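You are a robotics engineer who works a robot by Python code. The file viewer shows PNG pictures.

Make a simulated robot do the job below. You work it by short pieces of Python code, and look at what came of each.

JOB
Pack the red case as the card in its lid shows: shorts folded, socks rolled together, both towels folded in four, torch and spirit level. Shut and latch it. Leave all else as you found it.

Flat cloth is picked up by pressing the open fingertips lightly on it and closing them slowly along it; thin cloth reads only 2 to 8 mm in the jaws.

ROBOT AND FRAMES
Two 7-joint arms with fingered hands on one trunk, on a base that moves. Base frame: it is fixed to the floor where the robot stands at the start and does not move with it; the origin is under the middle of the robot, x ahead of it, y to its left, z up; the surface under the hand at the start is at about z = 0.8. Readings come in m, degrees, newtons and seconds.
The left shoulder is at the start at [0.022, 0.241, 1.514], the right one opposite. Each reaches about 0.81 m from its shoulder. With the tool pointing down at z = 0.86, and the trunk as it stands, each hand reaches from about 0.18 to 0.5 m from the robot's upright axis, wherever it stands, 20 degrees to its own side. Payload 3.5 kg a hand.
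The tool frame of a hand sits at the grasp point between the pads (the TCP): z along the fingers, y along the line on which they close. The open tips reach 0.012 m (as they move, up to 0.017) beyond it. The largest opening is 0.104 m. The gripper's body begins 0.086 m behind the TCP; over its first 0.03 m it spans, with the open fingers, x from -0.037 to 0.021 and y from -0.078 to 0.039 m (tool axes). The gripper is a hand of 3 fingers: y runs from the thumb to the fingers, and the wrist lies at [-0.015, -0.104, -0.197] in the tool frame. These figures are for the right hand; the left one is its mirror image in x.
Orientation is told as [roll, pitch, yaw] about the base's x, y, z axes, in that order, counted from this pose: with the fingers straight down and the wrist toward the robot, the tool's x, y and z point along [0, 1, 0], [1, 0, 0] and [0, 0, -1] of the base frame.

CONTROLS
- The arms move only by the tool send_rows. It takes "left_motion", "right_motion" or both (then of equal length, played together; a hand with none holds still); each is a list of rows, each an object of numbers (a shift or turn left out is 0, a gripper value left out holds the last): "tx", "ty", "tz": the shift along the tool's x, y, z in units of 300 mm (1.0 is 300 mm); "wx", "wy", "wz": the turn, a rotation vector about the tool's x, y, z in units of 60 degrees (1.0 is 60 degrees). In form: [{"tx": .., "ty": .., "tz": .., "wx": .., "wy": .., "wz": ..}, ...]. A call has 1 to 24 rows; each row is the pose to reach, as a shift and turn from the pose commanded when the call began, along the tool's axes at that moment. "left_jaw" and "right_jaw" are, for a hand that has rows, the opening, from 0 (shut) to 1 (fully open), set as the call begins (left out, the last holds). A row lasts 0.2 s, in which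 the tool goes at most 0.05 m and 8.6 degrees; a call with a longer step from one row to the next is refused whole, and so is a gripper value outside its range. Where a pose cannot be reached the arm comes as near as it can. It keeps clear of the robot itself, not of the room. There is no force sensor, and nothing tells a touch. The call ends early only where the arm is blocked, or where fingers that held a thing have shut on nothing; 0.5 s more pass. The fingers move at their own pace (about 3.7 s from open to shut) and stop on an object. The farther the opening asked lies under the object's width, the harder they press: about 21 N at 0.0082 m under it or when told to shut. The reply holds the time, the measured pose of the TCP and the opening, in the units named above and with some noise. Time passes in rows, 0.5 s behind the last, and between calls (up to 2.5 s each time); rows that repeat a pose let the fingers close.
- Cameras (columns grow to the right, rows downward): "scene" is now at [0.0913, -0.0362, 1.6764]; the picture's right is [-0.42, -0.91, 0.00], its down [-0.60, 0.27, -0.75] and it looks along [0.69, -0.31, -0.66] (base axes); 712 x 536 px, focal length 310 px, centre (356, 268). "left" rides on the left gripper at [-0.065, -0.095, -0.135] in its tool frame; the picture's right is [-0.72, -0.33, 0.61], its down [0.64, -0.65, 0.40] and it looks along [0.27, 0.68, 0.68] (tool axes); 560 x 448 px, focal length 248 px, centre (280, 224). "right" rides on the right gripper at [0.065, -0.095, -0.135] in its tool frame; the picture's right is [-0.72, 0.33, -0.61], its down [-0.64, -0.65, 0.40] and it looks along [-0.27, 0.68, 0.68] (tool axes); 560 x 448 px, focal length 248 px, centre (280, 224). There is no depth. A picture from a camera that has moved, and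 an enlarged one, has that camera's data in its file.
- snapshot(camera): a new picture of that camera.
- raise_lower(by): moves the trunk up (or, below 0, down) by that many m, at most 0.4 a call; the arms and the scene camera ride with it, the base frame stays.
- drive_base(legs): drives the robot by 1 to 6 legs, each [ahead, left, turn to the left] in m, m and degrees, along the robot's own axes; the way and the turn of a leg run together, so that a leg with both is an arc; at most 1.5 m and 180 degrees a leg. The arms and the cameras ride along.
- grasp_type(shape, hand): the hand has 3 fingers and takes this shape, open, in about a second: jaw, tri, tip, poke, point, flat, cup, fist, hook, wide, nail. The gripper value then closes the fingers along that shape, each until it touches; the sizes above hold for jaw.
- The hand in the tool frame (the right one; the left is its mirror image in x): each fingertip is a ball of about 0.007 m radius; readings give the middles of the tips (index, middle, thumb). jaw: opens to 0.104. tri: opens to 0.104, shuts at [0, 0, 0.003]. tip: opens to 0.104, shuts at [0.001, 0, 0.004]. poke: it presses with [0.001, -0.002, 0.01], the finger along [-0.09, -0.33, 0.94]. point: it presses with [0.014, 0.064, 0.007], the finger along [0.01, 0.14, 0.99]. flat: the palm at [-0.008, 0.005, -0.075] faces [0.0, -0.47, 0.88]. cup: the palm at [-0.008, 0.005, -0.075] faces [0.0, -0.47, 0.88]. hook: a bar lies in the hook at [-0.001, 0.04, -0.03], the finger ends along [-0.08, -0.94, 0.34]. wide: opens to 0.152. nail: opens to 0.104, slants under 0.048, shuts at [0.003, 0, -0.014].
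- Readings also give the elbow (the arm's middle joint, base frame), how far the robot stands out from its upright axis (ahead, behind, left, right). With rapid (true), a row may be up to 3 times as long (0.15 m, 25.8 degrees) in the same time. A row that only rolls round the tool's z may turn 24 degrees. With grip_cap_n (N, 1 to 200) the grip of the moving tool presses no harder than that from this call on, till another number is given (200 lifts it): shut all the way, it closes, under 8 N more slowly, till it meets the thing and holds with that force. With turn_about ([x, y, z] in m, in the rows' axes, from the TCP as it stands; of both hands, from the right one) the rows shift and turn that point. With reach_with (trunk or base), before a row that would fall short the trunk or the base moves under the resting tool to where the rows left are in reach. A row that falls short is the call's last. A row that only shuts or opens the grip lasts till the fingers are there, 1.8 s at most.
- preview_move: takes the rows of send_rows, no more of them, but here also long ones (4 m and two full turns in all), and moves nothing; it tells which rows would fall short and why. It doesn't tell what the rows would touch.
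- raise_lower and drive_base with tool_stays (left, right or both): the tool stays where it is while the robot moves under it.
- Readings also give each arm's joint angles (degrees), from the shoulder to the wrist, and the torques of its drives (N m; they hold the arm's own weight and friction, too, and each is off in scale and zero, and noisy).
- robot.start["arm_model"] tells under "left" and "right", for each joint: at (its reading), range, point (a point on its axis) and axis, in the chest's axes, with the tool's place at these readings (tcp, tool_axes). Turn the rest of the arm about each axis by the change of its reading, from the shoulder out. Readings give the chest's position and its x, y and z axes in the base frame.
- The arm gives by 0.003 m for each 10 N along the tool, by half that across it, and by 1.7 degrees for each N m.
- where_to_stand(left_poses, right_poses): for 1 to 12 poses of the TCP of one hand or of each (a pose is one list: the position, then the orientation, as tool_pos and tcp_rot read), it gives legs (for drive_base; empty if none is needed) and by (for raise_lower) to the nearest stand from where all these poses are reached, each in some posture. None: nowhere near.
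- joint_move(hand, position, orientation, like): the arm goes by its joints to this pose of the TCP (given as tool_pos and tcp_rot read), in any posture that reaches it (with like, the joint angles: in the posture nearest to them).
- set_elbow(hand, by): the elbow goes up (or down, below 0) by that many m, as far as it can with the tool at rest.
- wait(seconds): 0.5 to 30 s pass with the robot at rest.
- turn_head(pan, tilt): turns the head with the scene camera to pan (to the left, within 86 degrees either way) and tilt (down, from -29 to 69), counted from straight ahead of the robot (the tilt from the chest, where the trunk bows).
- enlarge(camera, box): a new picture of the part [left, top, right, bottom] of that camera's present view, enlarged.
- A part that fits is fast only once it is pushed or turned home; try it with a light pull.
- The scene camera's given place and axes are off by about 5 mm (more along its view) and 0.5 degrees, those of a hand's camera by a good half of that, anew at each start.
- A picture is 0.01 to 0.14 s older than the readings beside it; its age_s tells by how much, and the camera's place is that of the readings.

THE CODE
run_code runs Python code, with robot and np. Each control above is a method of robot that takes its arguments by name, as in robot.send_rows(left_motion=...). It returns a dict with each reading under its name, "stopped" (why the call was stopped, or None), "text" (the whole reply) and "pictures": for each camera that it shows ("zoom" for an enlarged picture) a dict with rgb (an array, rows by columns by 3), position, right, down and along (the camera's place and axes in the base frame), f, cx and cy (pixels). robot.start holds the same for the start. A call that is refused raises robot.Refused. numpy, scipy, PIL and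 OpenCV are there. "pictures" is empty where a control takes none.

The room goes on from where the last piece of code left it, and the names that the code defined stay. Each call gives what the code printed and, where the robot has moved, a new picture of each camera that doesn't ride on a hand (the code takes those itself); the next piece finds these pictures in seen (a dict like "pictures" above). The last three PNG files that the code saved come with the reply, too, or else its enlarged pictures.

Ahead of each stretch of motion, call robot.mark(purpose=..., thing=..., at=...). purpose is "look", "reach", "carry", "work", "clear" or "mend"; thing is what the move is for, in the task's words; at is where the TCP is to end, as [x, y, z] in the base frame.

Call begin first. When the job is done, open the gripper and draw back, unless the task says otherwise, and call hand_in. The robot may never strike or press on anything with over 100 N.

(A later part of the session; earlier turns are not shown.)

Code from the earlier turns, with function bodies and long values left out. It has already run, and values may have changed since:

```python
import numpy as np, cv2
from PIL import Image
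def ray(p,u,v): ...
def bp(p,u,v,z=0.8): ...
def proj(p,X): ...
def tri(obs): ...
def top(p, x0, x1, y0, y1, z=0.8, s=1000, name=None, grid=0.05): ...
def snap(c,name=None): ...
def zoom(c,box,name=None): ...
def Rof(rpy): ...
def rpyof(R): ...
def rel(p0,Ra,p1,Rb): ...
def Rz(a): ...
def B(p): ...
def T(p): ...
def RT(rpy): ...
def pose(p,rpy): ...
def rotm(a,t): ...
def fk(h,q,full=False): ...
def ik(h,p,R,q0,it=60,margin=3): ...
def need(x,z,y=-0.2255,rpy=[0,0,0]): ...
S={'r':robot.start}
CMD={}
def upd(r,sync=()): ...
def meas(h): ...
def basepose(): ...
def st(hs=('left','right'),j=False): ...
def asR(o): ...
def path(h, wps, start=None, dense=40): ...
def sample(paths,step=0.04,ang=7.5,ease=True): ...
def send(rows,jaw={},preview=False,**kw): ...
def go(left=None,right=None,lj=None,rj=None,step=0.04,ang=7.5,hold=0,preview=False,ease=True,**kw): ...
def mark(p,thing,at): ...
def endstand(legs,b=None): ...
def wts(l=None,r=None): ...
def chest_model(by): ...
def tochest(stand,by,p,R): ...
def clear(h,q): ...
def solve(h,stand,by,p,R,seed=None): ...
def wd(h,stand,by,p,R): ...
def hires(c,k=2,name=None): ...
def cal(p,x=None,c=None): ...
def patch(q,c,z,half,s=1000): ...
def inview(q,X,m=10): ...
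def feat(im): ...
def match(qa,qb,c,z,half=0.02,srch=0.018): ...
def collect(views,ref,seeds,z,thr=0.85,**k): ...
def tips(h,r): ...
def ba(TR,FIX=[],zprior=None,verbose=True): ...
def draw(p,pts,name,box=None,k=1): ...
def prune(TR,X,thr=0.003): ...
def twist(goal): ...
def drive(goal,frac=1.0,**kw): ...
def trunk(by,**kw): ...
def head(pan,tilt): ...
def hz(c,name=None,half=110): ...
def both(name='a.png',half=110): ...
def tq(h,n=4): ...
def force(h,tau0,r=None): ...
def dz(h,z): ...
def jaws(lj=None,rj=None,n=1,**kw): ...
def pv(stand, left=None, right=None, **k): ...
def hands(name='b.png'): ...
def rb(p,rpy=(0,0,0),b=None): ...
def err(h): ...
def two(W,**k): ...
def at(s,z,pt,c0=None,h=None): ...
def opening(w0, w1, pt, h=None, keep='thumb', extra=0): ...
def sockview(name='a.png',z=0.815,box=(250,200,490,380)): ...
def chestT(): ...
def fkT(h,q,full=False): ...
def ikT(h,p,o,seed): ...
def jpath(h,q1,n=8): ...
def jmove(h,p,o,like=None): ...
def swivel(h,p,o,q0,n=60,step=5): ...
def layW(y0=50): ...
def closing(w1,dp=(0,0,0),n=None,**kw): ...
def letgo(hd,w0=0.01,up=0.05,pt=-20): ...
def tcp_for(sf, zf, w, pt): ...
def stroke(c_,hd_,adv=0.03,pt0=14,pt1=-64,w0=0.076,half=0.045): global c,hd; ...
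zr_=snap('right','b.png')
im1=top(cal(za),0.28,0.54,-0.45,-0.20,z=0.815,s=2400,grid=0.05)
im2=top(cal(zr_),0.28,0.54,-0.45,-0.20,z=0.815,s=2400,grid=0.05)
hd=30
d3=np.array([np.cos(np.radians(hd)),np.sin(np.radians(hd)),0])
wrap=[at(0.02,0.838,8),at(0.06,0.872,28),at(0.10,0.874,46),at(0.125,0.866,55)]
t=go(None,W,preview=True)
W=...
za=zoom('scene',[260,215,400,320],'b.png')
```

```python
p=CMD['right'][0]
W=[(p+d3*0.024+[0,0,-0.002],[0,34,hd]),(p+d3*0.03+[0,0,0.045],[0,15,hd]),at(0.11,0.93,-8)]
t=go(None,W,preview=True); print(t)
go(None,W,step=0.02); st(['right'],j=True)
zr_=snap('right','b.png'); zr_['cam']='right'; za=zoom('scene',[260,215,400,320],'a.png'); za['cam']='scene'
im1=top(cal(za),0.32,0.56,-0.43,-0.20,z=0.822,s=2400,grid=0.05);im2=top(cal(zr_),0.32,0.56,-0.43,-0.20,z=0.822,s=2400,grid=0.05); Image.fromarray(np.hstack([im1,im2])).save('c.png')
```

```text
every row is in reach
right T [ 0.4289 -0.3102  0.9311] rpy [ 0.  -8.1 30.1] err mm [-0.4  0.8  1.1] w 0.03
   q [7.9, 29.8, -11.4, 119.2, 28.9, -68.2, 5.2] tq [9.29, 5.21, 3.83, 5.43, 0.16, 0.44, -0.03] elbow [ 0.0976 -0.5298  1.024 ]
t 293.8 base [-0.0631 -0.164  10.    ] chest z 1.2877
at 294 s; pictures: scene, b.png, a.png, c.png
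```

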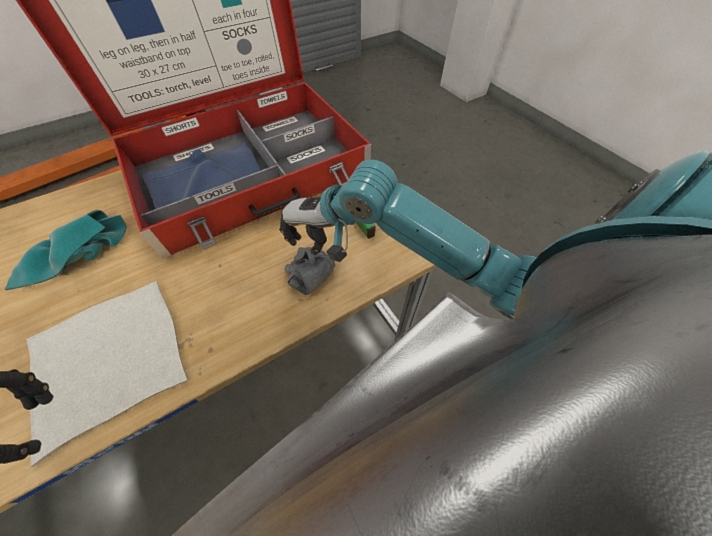

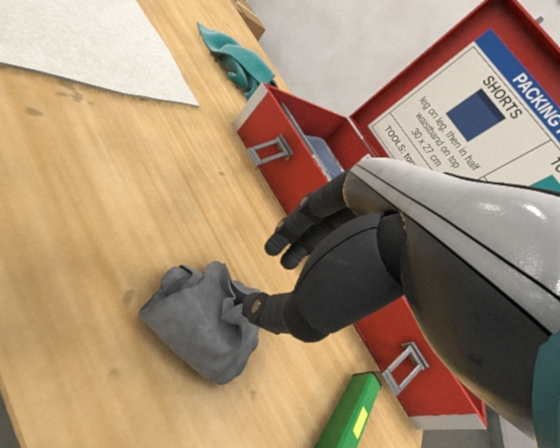

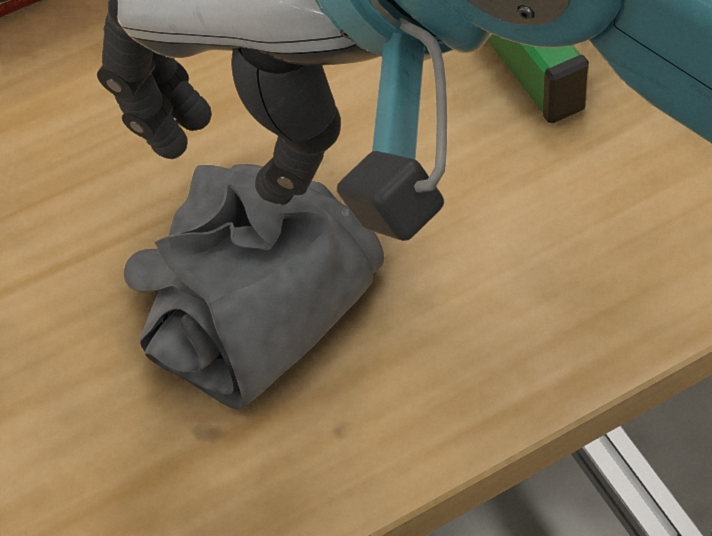

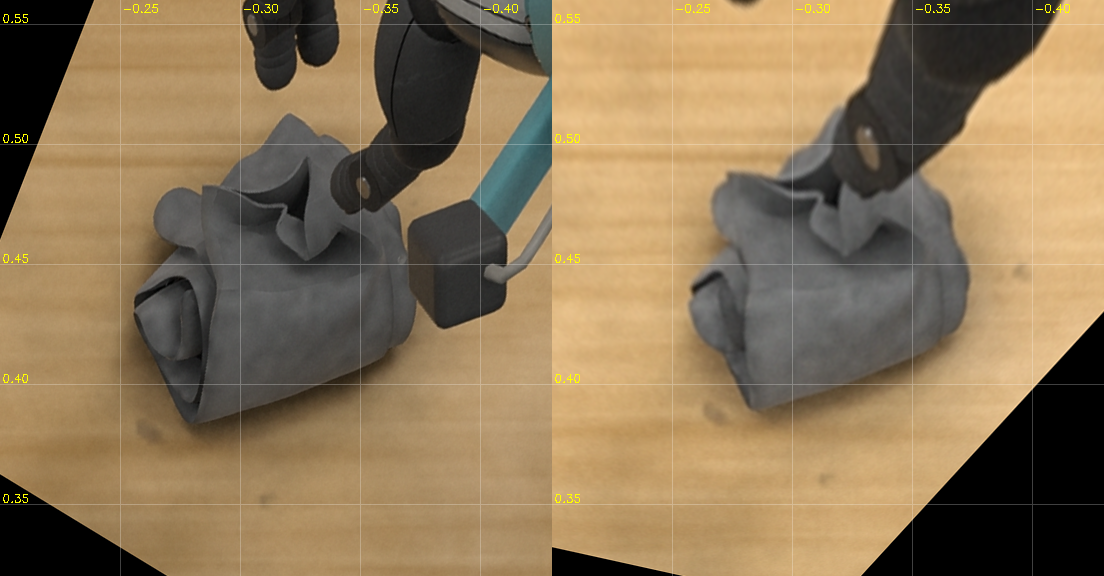

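```python
st('lr') if False else None
p=snap('scene','s.png'); p['cam']='scene'
top(cal(p),0.28,1.1,-0.7,0.35,z=0.81,s=1000,name='t.png',grid=0.1)
p2=snap('right','r.png')
```

```text
at 294 s; pictures: s.png, t.png, r.png
```

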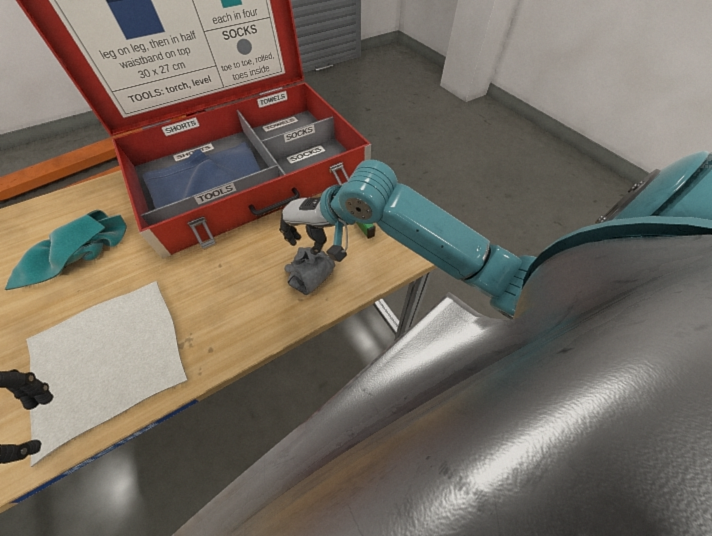

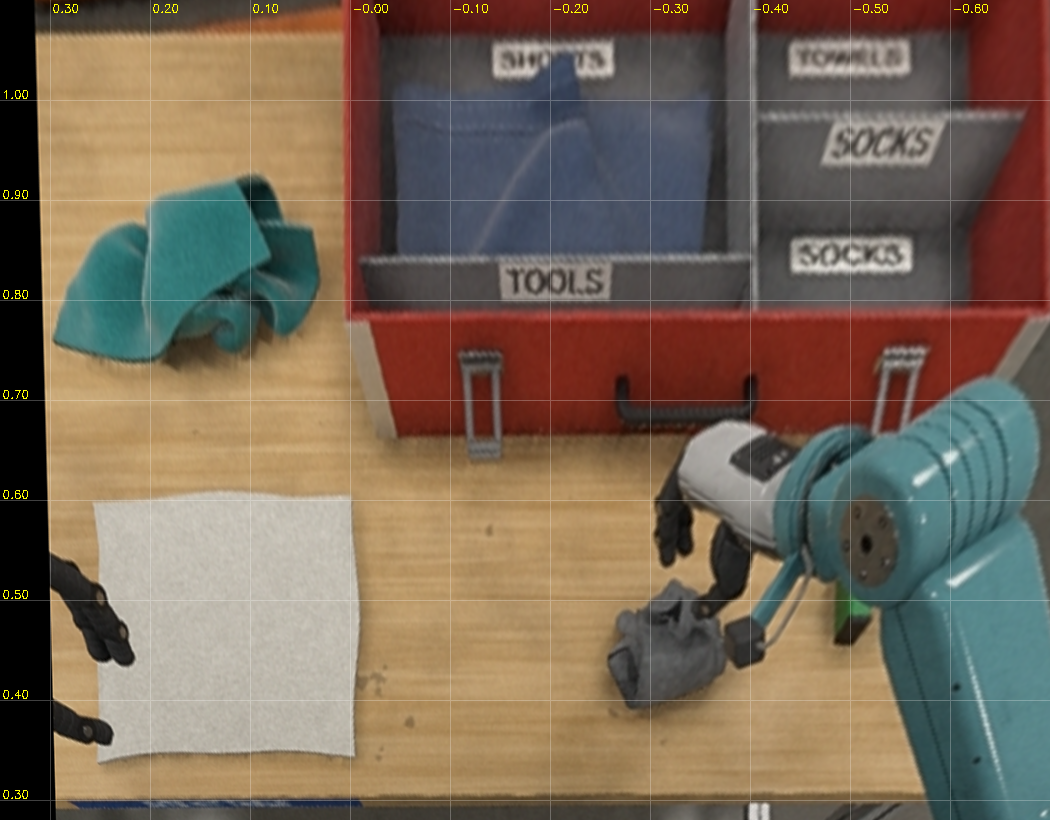

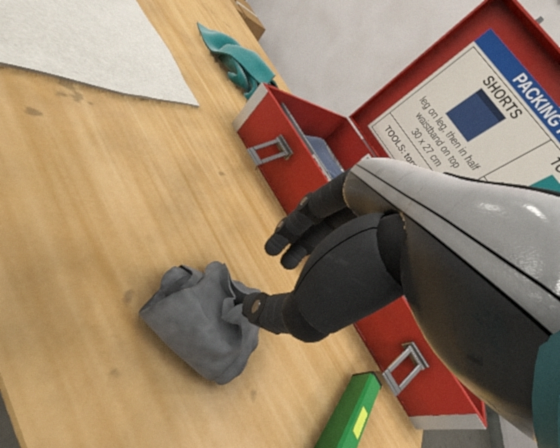

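```python
st()
z1=zoom('scene',[250,220,370,320],'z1.png')
z2=zoom('right',[110,240,290,400],'z2.png')
z3=zoom('scene',[50,0,310,130],'z3.png')
```

```text
left T [0.2975 0.1082 0.9998] rpy [  0.   0. -10.] err mm [ 0.3  0.3 -1. ] w 0.0397
right T [ 0.4289 -0.3102  0.9311] rpy [ 0.  -8.1 30.1] err mm [-0.4  0.8  1.1] w 0.03
t 293.8 base [-0.0631 -0.164  10.    ] chest z 1.2877
at 294 s; pictures: z1.png, z2.png, z3.png
```

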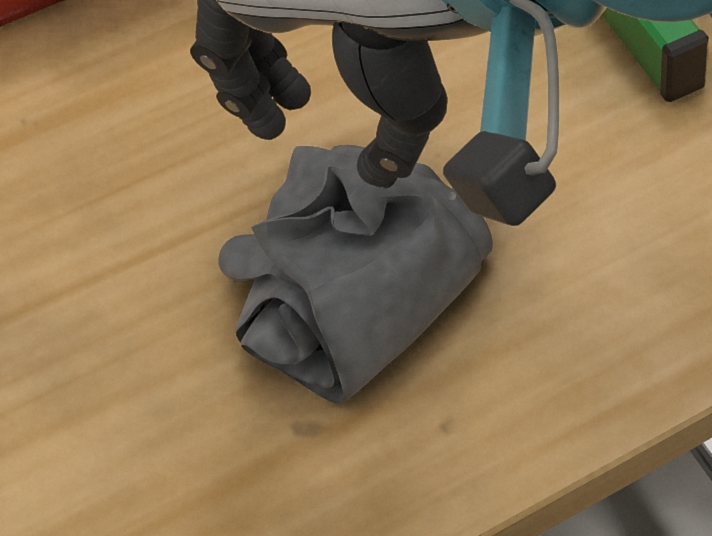

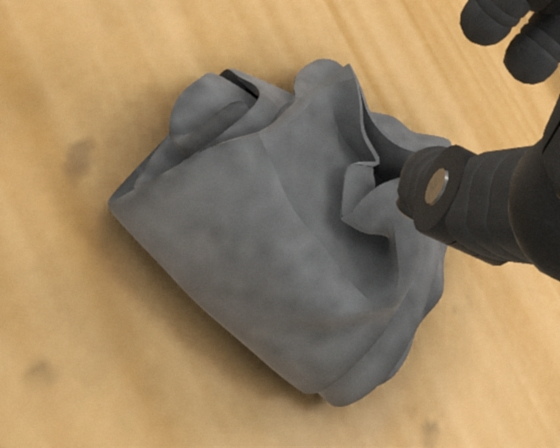

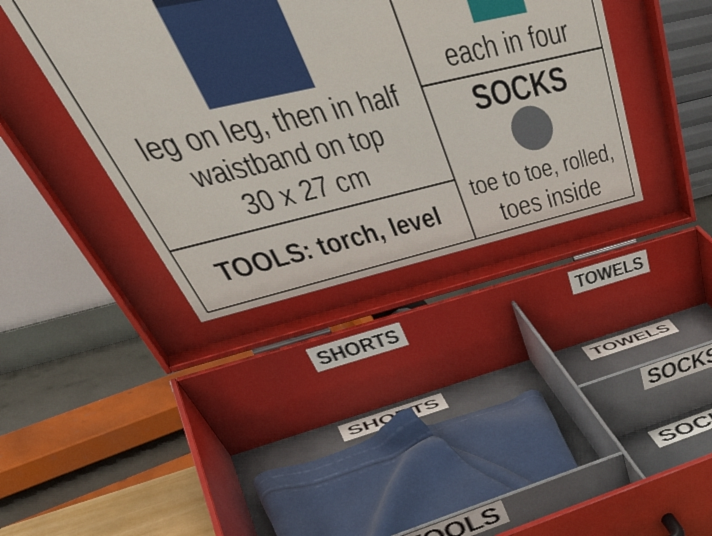

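```python
z1['cam']='scene'; z2['cam']='right'; z2['r']=S['r']
c1,c2=cal(z1),cal(z2)
print('front near corner',tri([(c1,342,402),(c2,110,205)]))
print('rear near corner',tri([(c1,238,338),(c2,222,72)]))
print('heel blob',tri([(c1,240,257),(c2,320,78)]))
print('cuff corner',tri([(c1,252,228),(c2,348,66)]))
print('ruffle',tri([(c1,333,208),(c2,378,163)]))
print('ruffle2',tri([(c1,373,233),(c2,343,215)]))
print('front far',bp(c1,478,268,0.815),bp(c2,312,392,0.815))
print('rear far',bp(c1,440,170,0.83),bp(c1,350,146,0.83),bp(c1,295,148,0.83))
for stand in [(0.17,-0.2,0),(0.2,-0.22,0),(0.2,-0.2,-5),(0.2,-0.16,0)]:
  for pt in (0,10,20):
    for yaw in (0,):
      q,d=solve('right',stand,-0.226,[0.78,-0.5,0.835],[0,pt,yaw]); print(stand,pt,yaw,None if q is None else np.round(q),round(d,3))
```

```text
front near corner (array([ 0.3961, -0.2816,  0.8023]), [array([-2.1, -1.1]), array([-2. ,  3.1])])
rear near corner (array([ 0.4408, -0.2564,  0.8146]), [array([-2.3, -3.1]), array([-4. ,  2.8])])
heel blob (array([ 0.4706, -0.2734,  0.824 ]), [array([-0.6, -1.6]), array([-1.9,  0.8])])
cuff corner (array([ 0.4556, -0.2793,  0.8601]), [array([-0.6, -2.2]), array([-2.7,  0.9])])
ruffle (array([ 0.4457, -0.3116,  0.8629]), [array([-0.7, -2.7]), array([-3.6,  1.3])])
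ruffle2 (array([ 0.4259, -0.3195,  0.8633]), [array([-1.8, -2.9]), array([-4.1,  3.1])])
front far [ 0.4169 -0.3604  0.815 ] [ 0.4217 -0.3622  0.815 ]
rear far [ 0.4619 -0.3672  0.83  ] [ 0.4947 -0.3392  0.83  ] [ 0.5064 -0.3178  0.83  ]
(0.17, -0.2, 0) 0 0 [ 38.  -1.  18.  60.   0. -57. -19.] 0.531
(0.17, -0.2, 0) 10 0 [ 47.   1.  18.  47.  -4. -62. -16.] 0.556
(0.17, -0.2, 0) 20 0 None 0.587
(0.2, -0.22, 0) 0 0 [ 31.  -4.  18.  72.  -1. -61. -18.] 0.503
(0.2, -0.22, 0) 10 0 [ 38.  -3.  18.  62.  -5. -68. -15.] 0.527
(0.2, -0.22, 0) 20 0 [ 48.  -1.  17.  46.  -9. -72. -12.] 0.557
(0.2, -0.2, -5) 0 0 [ 35.  -5.  15.  64.  -0. -58. -19.] 0.523
(0.2, -0.2, -5) 10 0 [ 44.  -3.  15.  52.  -5. -64. -16.] 0.548
(0.2, -0.2, -5) 20 0 None 0.578
(0.2, -0.16, 0) 0 0 [ 33.   1.  22.  68.   5. -61. -24.] 0.513
(0.2, -0.16, 0) 10 0 [ 41.   3.  21.  58.  -1. -68. -21.] 0.537
(0.2, -0.16, 0) 20 0 [ 51.   6.  20.  39.  -6. -70. -18.] 0.566
at 294 s; pictures: none, as the robot has not moved
```

```python
c=np.array([0.441,-0.309]); hd=23
mark('reach','rolled socks',[c[0],c[1],0.823])
go(right=[at(0,0.885,-10)],rj=0.088,step=0.006)
go(right=[at(0,0.8235,-10)],step=0.02)
st(('right',))
z1=zoom('scene',[250,220,370,320],'z1.png'); z2=hz('right','z2.png')
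```

```text
right T [ 0.4415 -0.3078  0.8235] rpy [ 0.  -9.9 23.1] err mm [0.5 1.2 0. ] w 0.0895
t 297.4 base [-0.0631 -0.164  10.    ] chest z 1.2877
at 297 s; pictures: scene, z1.png, z2.png
```

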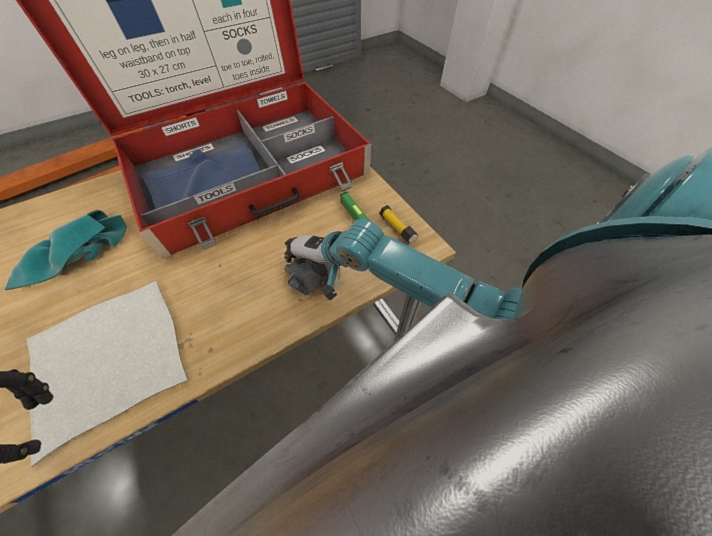

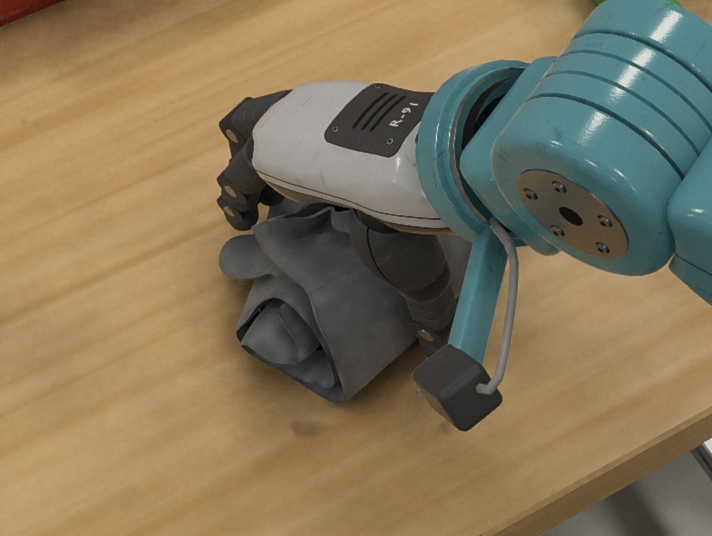

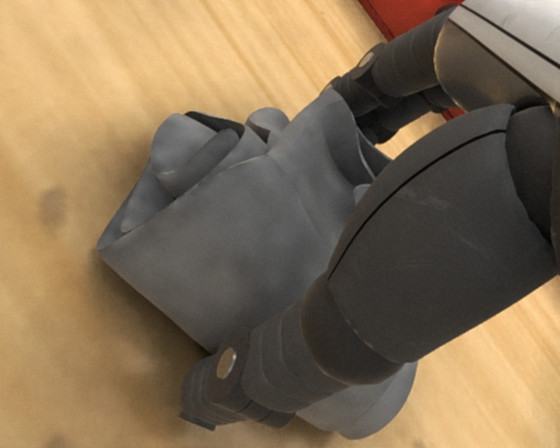

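```python
closing(0.022,dp=(0,0,-0.002),grip_cap_n=12)
st(('right',))
z1=zoom('scene',[250,220,370,320],'z1.png'); z2=hz('right','z2.png')
```

```text
right T [ 0.4416 -0.3079  0.8231] rpy [  0.  -10.   23.1] err mm [0.6 1.1 1.6] w 0.0155
t 301.9 base [-0.0631 -0.164  10.    ] chest z 1.2877
at 302 s; pictures: scene, z1.png, z2.png
```

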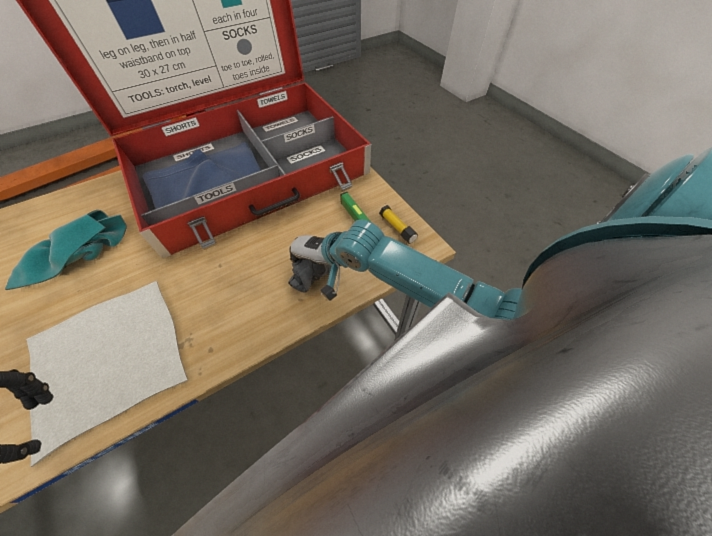

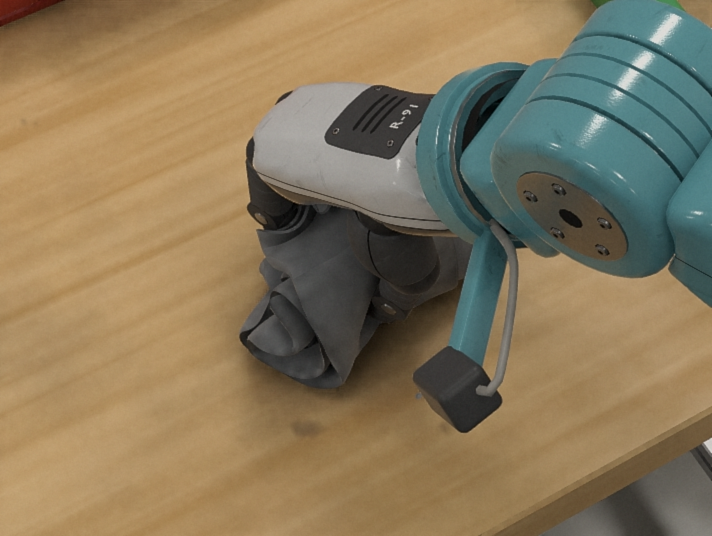

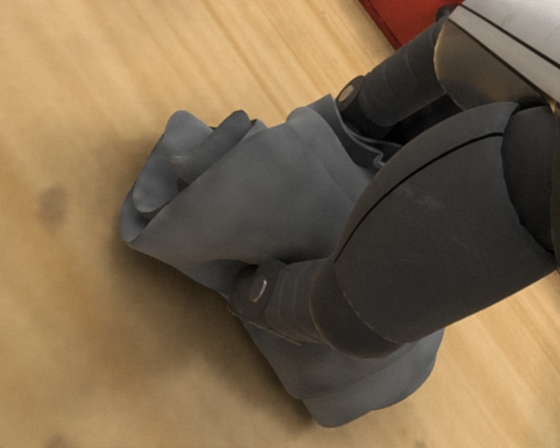

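```python
mark('carry','rolled socks',[0.78,-0.5,0.83])
go(right=[at(0,0.86,-10),([0.45,-0.34,0.975],[0,0,12])],step=0.03)
st(('right',))
z1=zoom('scene',[250,160,400,290],'z1.png'); z2=hz('right','z2.png')
```

```text
right T [ 0.4503 -0.3393  0.9758] rpy [ 0.   0.1 12. ] err mm [0.3 0.7 0.8] w 0.0147
t 304.0 base [-0.0631 -0.164  10.    ] chest z 1.2877
at 304 s; pictures: scene, z1.png, z2.png
```

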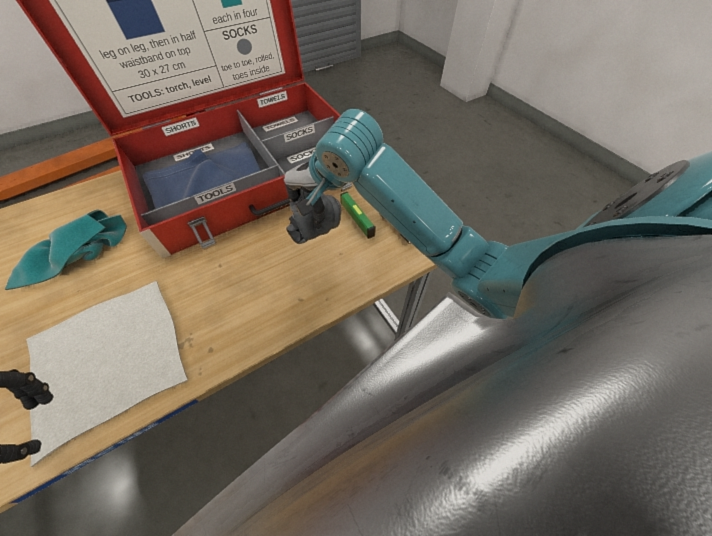

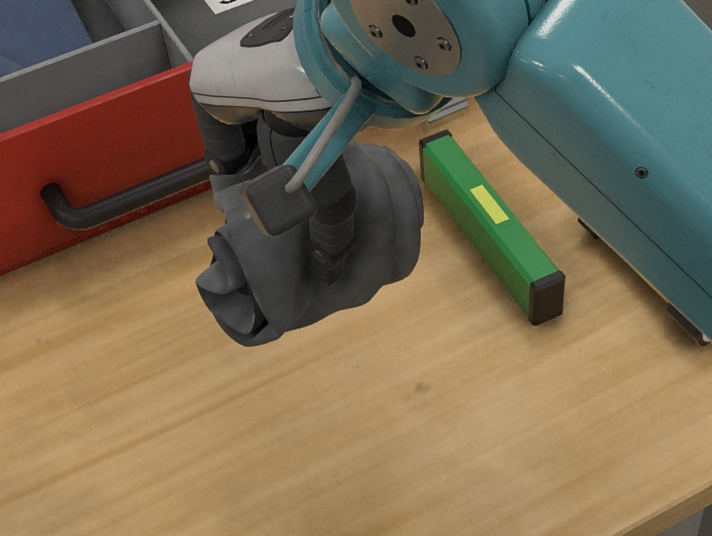

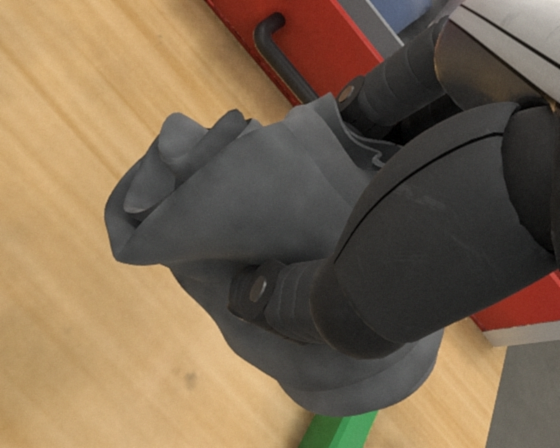

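```python
drive((0.195,-0.21,0))
W=[([0.775,-0.5,0.965],[0,8,0])]
print(go(right=W+[([0.78,-0.5,0.83],[0,14,0])],preview=True))
go(right=W,step=0.03)
st(('right',))
p=snap('scene','s.png'); z2=snap('right','r.png')
```

```text
left T [ 0.5998 -0.0105  0.9999] rpy [  0.1  -0.  -20.6] err mm [0. 0. 0.] w 0.0397
right T [ 0.6677 -0.4778  0.9757] rpy [0.  0.1 1.5] err mm [0. 0. 0.] w 0.0147
t 307.5 base [ 0.1971 -0.214  -0.4   ] chest z 1.2877
every row is in reach
right T [ 0.7752 -0.5009  0.9648] rpy [ 0.2  7.9 -0.1] err mm [ 0.2 -0.9 -0.2] w 0.0147
t 309.5 base [ 0.1974 -0.2141 -0.4   ] chest z 1.2877
at 310 s; pictures: scene, s.png, r.png
```

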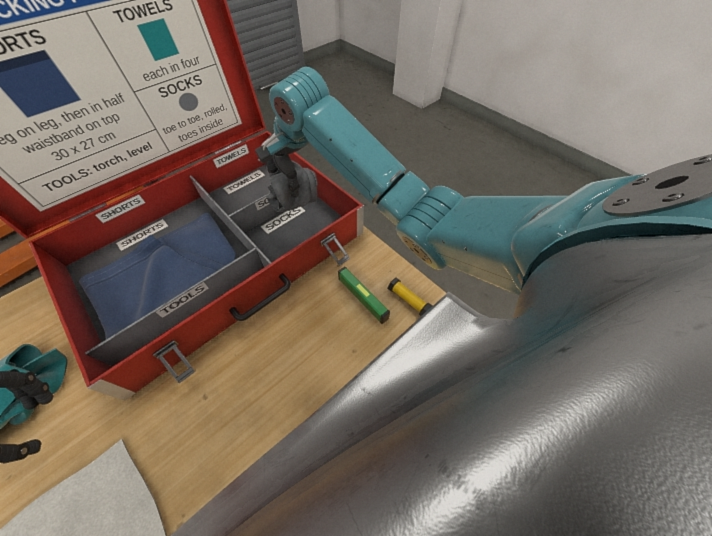

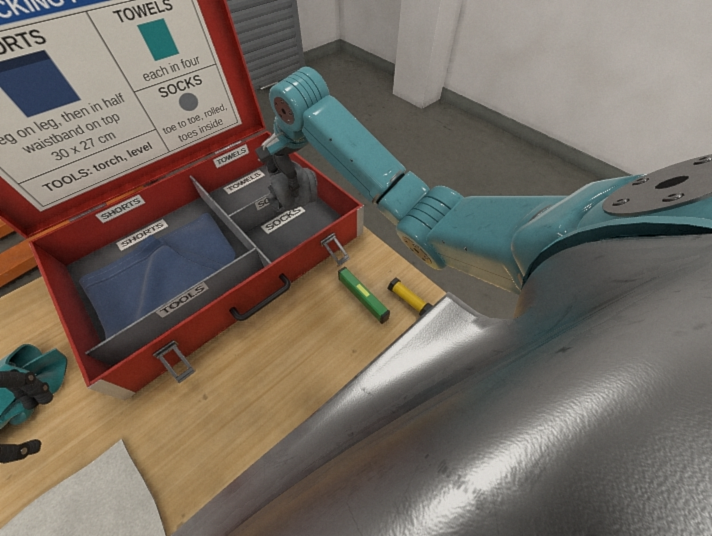

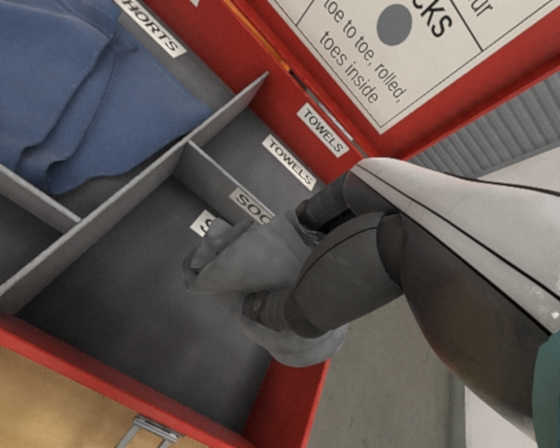

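```python
go(right=[([0.772,-0.5,0.832],[0,14,0])],step=0.025)
st(('right',))
z1=zoom('scene',[220,130,380,270],'z1.png'); z2=hz('right','z2.png',half=130)
```

```text
right T [ 0.7716 -0.5003  0.8322] rpy [-0.  13.8 -0.1] err mm [-0.4 -0.3  0.2] w 0.0147
t 311.3 base [ 0.1974 -0.2141 -0.4   ] chest z 1.2877
at 311 s; pictures: scene, z1.png, z2.png
```

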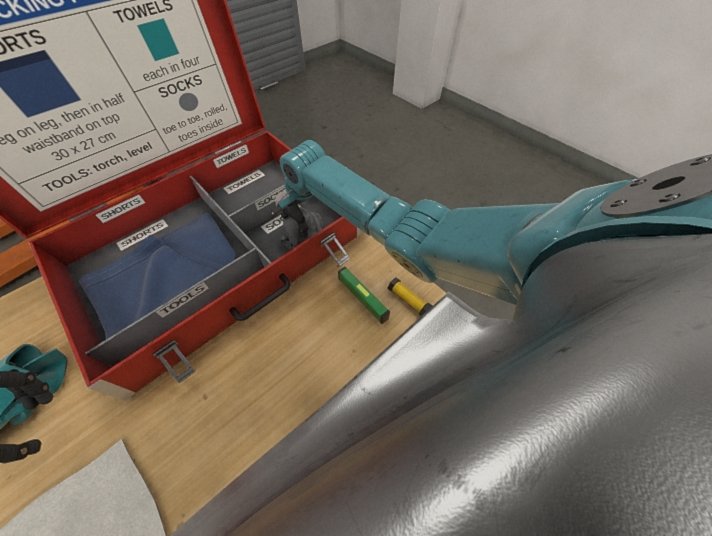

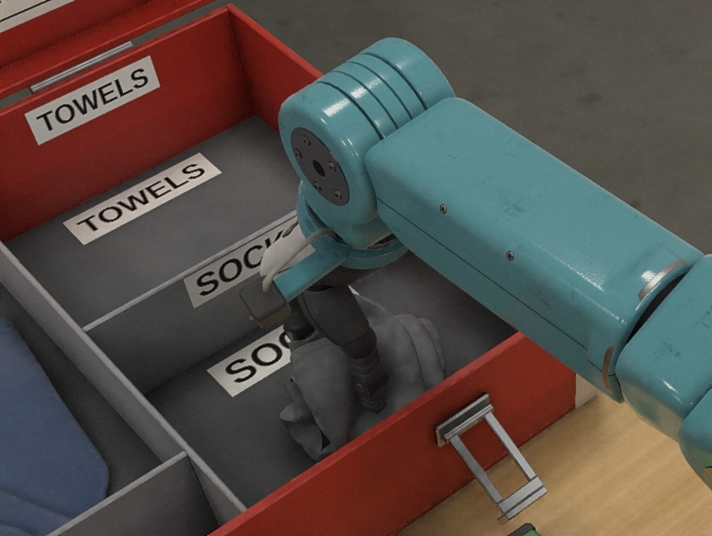

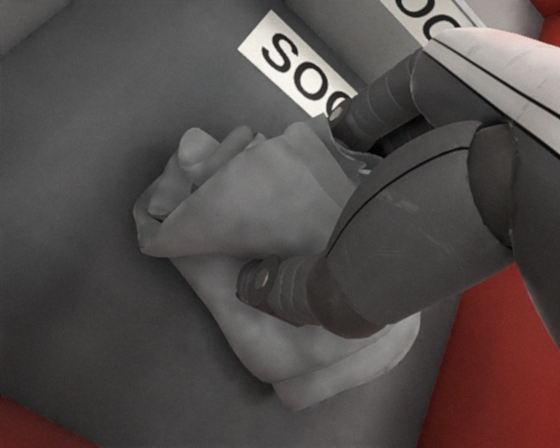

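```python
mark('clear','rolled socks',[0.76,-0.49,0.98])
closing(0.08,dp=(0.003,0,0.003),n=12)
za=hz('right','z2.png',half=130)
go(right=[([0.778,-0.5,0.89],[0,8,0]),([0.75,-0.48,0.98],[0,0,0])],step=0.03)
st(('right',))
z1=zoom('scene',[220,130,380,270],'z1.png'); z2=snap('right','z3.png')
```

```text
right T [ 0.7497 -0.4807  0.9799] rpy [ 0.   0.  -0.2] err mm [-0.3 -0.7 -0.1] w 0.0804
t 316.5 base [ 0.1974 -0.2141 -0.4   ] chest z 1.2876
at 316 s; pictures: scene, z2.png, z1.png, z3.png
```

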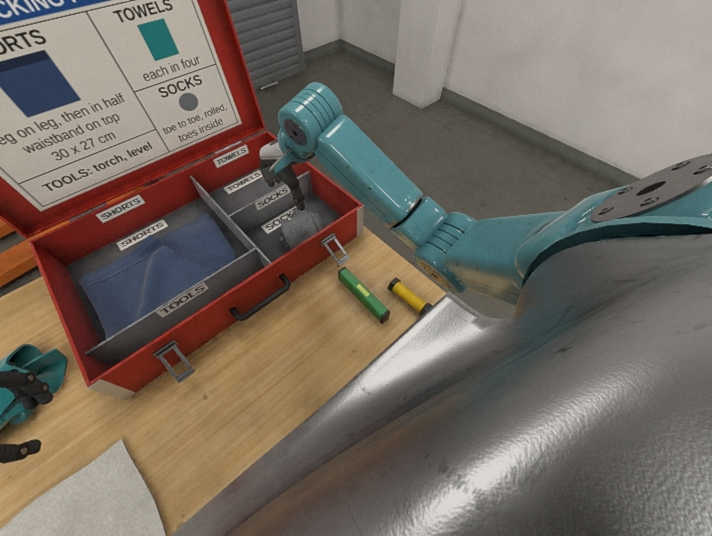

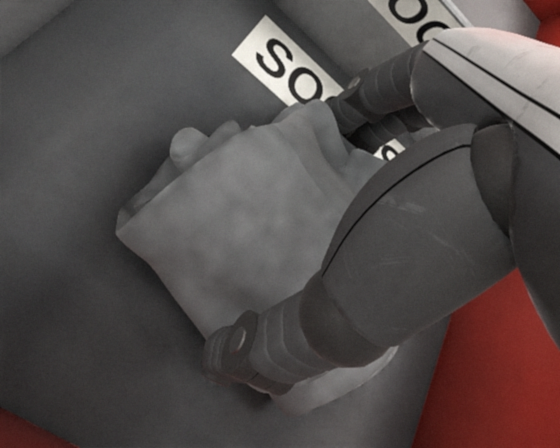

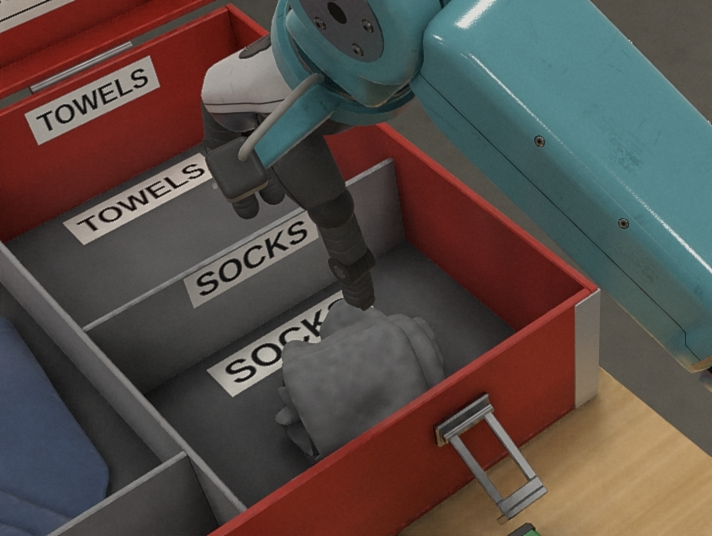

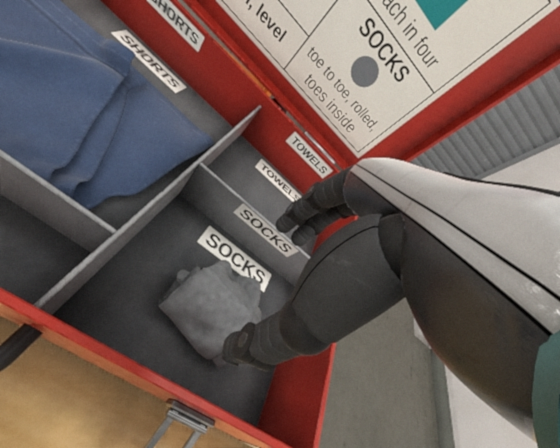

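```python
def sz(box,name=None):
    p=zoom('scene',box,name); p['cam']='scene'; return p
KEEP={}
KEEP['tools_a']=sz([320,245,450,340],'z1.png')
KEEP['latchL_a']=sz([130,320,230,395],'z2.png')
KEEP['latchR_a']=sz([295,215,375,275])
KEEP['card']=sz([0,0,260,200],'z3.png')
p=snap('right'); p['cam']='right'; p['r']=S['r']; KEEP['right_a']=p
```

```text
at 316 s; pictures: z1.png, z2.png, z3.png
```

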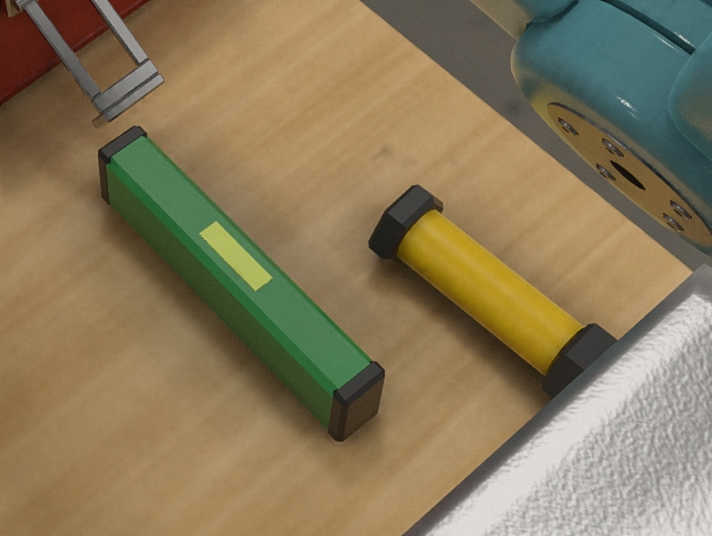

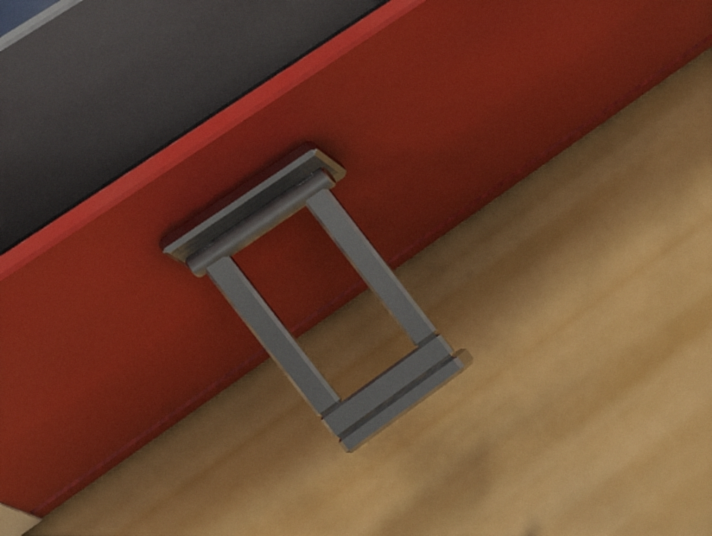

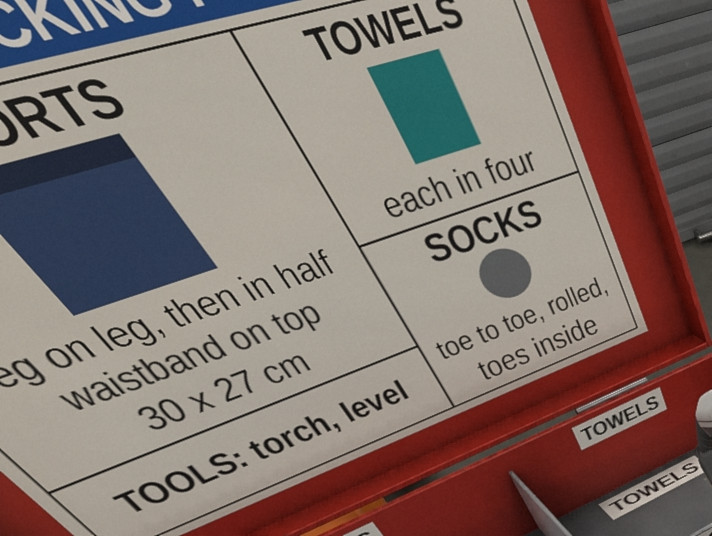

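```python
print(S['r']['text'])
for stand in [(0.2,-0.25,0),(0.18,-0.3,20),(0.16,-0.32,35),(0.14,-0.35,50),(0.1,-0.4,70)]:
  for by in (-0.226,-0.3):
    out=[]
    for p,o in [([1.05,-0.5,0.93],[0,-40,0]),([1.05,-0.5,0.93],[0,-30,0]),([0.96,-0.5,0.845],[0,-25,0])]:
        q,d=solve('right',stand,by,p,o); out.append((None if q is None else np.round(q).astype(int).tolist(),round(d,3)))
    print(stand,by,out)
```

```text
t: 316.5
left_tool_pos: [0.5902, 0.1114, 0.9997]
left_tcp_rot: [0.1, 0.0, -8.9]
left_width: 0.0397
left_shape: jaw
left_fingertips: [[-0.006, 0.0265, 0.0039], [0.0111, 0.0267, 0.0034], [-0.0004, -0.0284, 0.0032]]
left_joint angles: [24.7, 49.9, -30.0, 134.7, 38.6, -82.1, 33.3]
left_joint torques: [6.96, 5.1, 4.17, 2.94, -0.23, 0.5, 0.02]
left_elbow: [0.287, 0.311, 1.103]
right_tool_pos: [0.8316, -0.3187, 0.9799]
right_tcp_rot: [0.0, 0.0, 11.5]
right_width: 0.0804
right_shape: jaw
right_fingertips: [[0.0054, 0.0468, 0.0044], [-0.0112, 0.0474, 0.0038], [-0.0001, -0.0496, 0.0032]]
right_joint angles: [33.0, 20.5, -12.6, 99.3, 18.2, -86.4, 14.7]
right_joint torques: [14.85, 3.46, 3.32, 5.77, 0.08, 0.36, 0.01]
right_elbow: [0.508, -0.463, 1.051]
right joints allow a turn about the tool's z of: [130.0, -110.0]
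trunk travel left (down, up): [-0.382, 0.372]
robot x, y, heading: [0.2367, -0.1696, 11.3]
stands out: [0.63, 0.24, 0.54, 0.41]
chest position: [0.2631, -0.1648, 1.2876]
chest axes: [[0.9785, 0.1936, -0.0715], [-0.1941, 0.981, 0.0], [0.0701, 0.0139, 0.9974]]
head pan, tilt: [-41.9, 56.0]
(0.2, -0.25, 0) -0.226 [(None, np.float64(0.658)), (None, np.float64(0.661)), (None, np.float64(0.619))]
(0.2, -0.25, 0) -0.3 [(None, np.float64(0.615)), (None, np.float64(0.622)), ([56, -1, 11, 36, 4, -23, -15], np.float64(0.571))]
(0.18, -0.3, 20) -0.226 [(None, np.float64(0.604)), (None, np.float64(0.605)), ([42, 11, 23, 38, 4, -15, -11], np.float64(0.568))]
(0.18, -0.3, 20) -0.3 [([54, 13, 21, 44, 8, -16, -15], np.float64(0.559)), ([60, 13, 24, 40, -1, -27, -12], np.float64(0.565)), ([39, 6, 26, 67, 1, -36, -12], np.float64(0.517))]
(0.16, -0.32, 35) -0.226 [([45, 30, 17, 28, 21, 1, -10], np.float64(0.577)), ([51, 28, 31, 27, 11, -13, -18], np.float64(0.578)), ([29, 16, 37, 54, 8, -22, -13], np.float64(0.543))]
(0.16, -0.32, 35) -0.3 [([42, 22, 36, 59, 12, -23, -18], np.float64(0.534)), ([48, 22, 38, 56, 4, -35, -16], np.float64(0.539)), ([30, 13, 42, 76, 6, -40, -14], np.float64(0.493))]
(0.14, -0.35, 50) -0.226 [([27, 35, 39, 42, 23, -6, -14], np.float64(0.563)), ([35, 34, 48, 42, 14, -21, -19], np.float64(0.563)), ([18, 21, 52, 61, 12, -25, -12], np.float64(0.529))]
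(0.14, -0.35, 50) -0.3 [([30, 30, 52, 64, 16, -26, -19], np.float64(0.522)), ([37, 31, 54, 62, 8, -39, -18], np.float64(0.527)), ([21, 18, 57, 80, 10, -42, -14], np.float64(0.482))]
(0.1, -0.4, 70) -0.226 [([6, 50, 48, 29, 37, 2, -6], np.float64(0.576)), ([16, 51, 66, 29, 30, -15, -24], np.float64(0.577)), ([4, 30, 70, 55, 19, -22, -11], np.float64(0.543))]
(0.1, -0.4, 70) -0.3 [([12, 42, 74, 55, 26, -21, -20], np.float64(0.542)), ([20, 46, 77, 52, 16, -35, -21], np.float64(0.547)), ([8, 28, 79, 73, 17, -39, -14], np.float64(0.502))]
at 316 s; pictures: none, as the robot has not moved
```

```python
mark('reach','white towel',[0.477,0.13,0.813])
L=[rb([0.437,0.115,0.95],[0,0,0])]; R_=[rb([0.437,-0.115,0.95],[0,0,0])]
print(go(left=L,right=[([0.68,-0.40,0.975],[0,0,0])]+R_,preview=True))
go(left=L,right=[([0.68,-0.40,0.975],[0,0,0])]+R_,lj=0.04,rj=0.04)
head(0,60)
drive((0.04,0.13,0))
st(j=True)
p=hires('scene',2); p['cam']='scene'
top(cal(p),0.28,0.95,-0.2,0.5,z=0.804,s=1300,name='t.png',grid=0.05)
```

```text
every row is in reach
left T [0.4814 0.2427 0.9496] rpy [ 0.1 -0.1 -0.5] err mm [0. 0. 0.] w 0.0397
right T [ 0.5255 -0.0563  0.9751] rpy [ 0.   0.  -0.2] err mm [0. 0. 0.] w 0.0401
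t 322.8 base [ 0.0439  0.1316 -0.6   ] chest z 1.2877
left T [0.4814 0.2427 0.9496] rpy [ 0.1 -0.1 -0.5] err mm [0. 0. 0.] w 0.0397
   q [29.9, 24.3, -45.9, 121.1, 8.0, -95.6, 51.0] tq [8.5, 0.54, 3.23, 3.99, -0.37, 0.45, 0.02] elbow [0.235  0.4742 1.04  ]
right T [ 0.5255 -0.0563  0.9751] rpy [ 0.   0.  -0.2] err mm [0. 0. 0.] w 0.0401
   q [24.3, 15.3, -20.1, 116.5, 8.3, -95.2, 24.3] tq [11.57, 0.84, 2.62, 5.62, -0.09, 0.37, 0.03] elbow [ 0.2136 -0.1821  1.02  ]
t 322.8 base [ 0.0439  0.1316 -0.6   ] chest z 1.2877
at 323 s; pictures: scene, t.png
```

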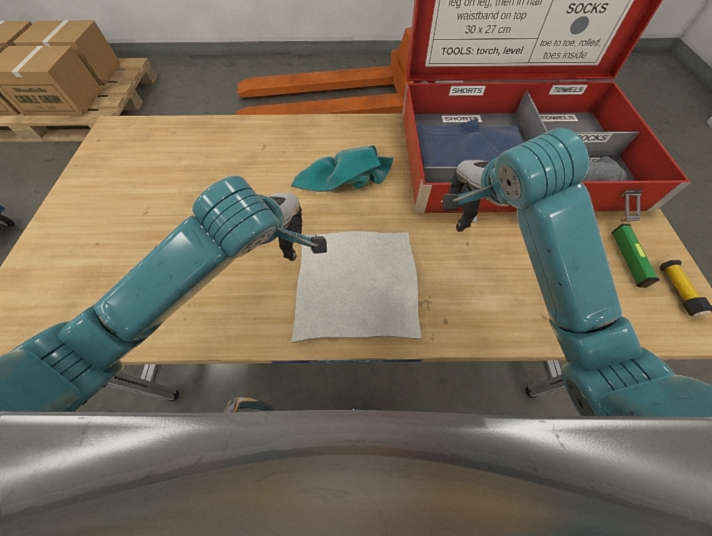

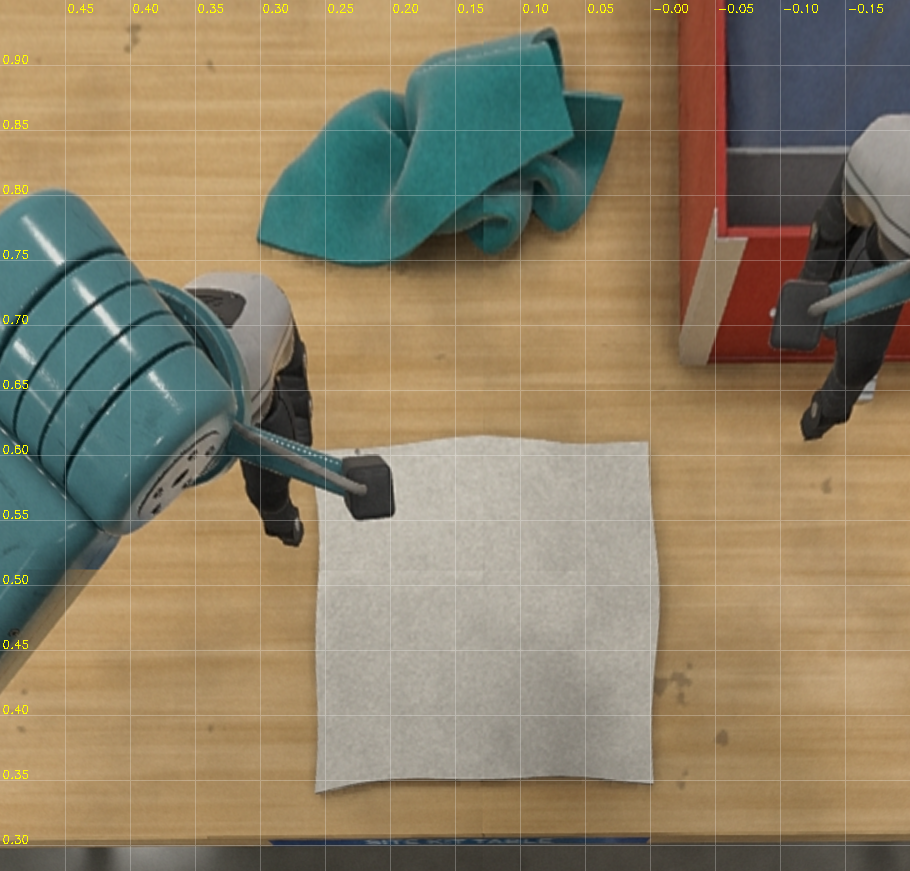

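```python
PL=np.array([0.4750,0.223]); PR=np.array([0.4800,0.033])
go(left=[([*PL,0.86],[0,0,0]),([*PL,0.822],[0,0,0])],right=[([*PR,0.86],[0,0,0]),([*PR,0.822],[0,0,0])],step=0.03)
go(left=dz('left',0.8108),right=dz('right',0.8108),step=0.005)
st()
a,b=both('a.png',half=130)
```

```text
left T [0.4759 0.2219 0.8143] rpy [ 0.1 -0.3 -0.1] err mm [ 0.9 -1.1  3.5] w 0.0399
right T [0.4807 0.033  0.814 ] rpy [ 0.1 -0.1 -0.2] err mm [0.7 0.  3.2] w 0.0403
t 326.5 base [ 0.0437  0.132  -0.6   ] chest z 1.2879
at 326 s; pictures: scene, a.png
```

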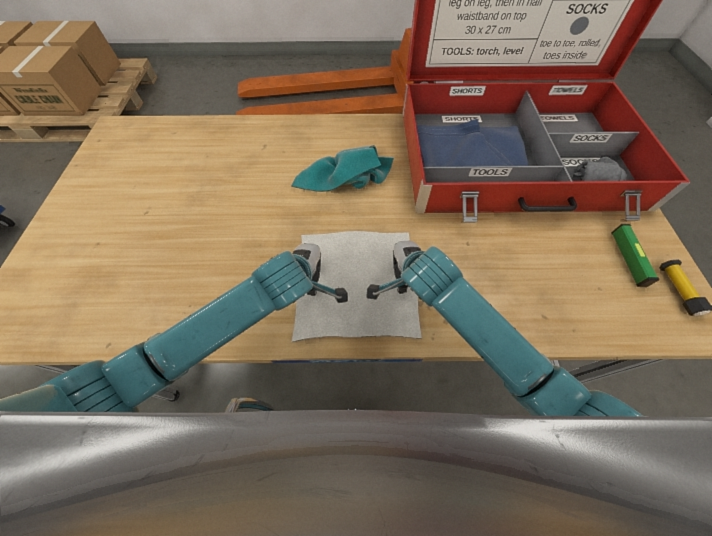

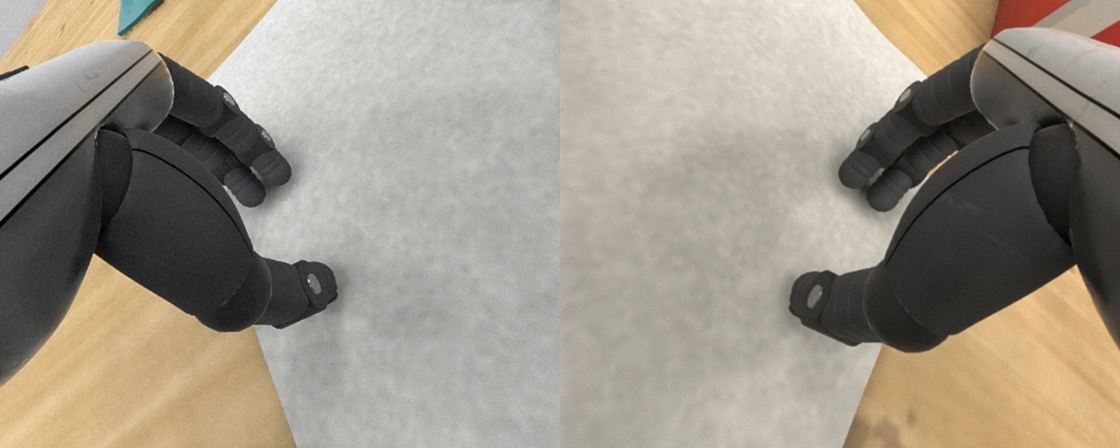

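```python
mark('work','white towel',[0.477,0.13,0.813])
rows={h:[(CMD[h][0]+[0,0,0.0008],CMD[h][1])]*9 for h in('left','right')}
send(rows,{'left':0,'right':0},grip_cap_n=14)
st()
a,b=both('a.png',half=130)
z1=sz([270,205,445,360],'z1.png')
```

```text
left T [0.4755 0.2204 0.8149] rpy [-0.2 -0.3 -0.1] err mm [ 0.5 -2.6  3.3] w 0.0
right T [0.4807 0.0346 0.8149] rpy [ 0.3  0.  -0.2] err mm [0.7 1.6 3.3] w 0.0
t 330.6 base [ 0.0437  0.132  -0.6   ] chest z 1.2878
at 331 s; pictures: scene, a.png, z1.png
```

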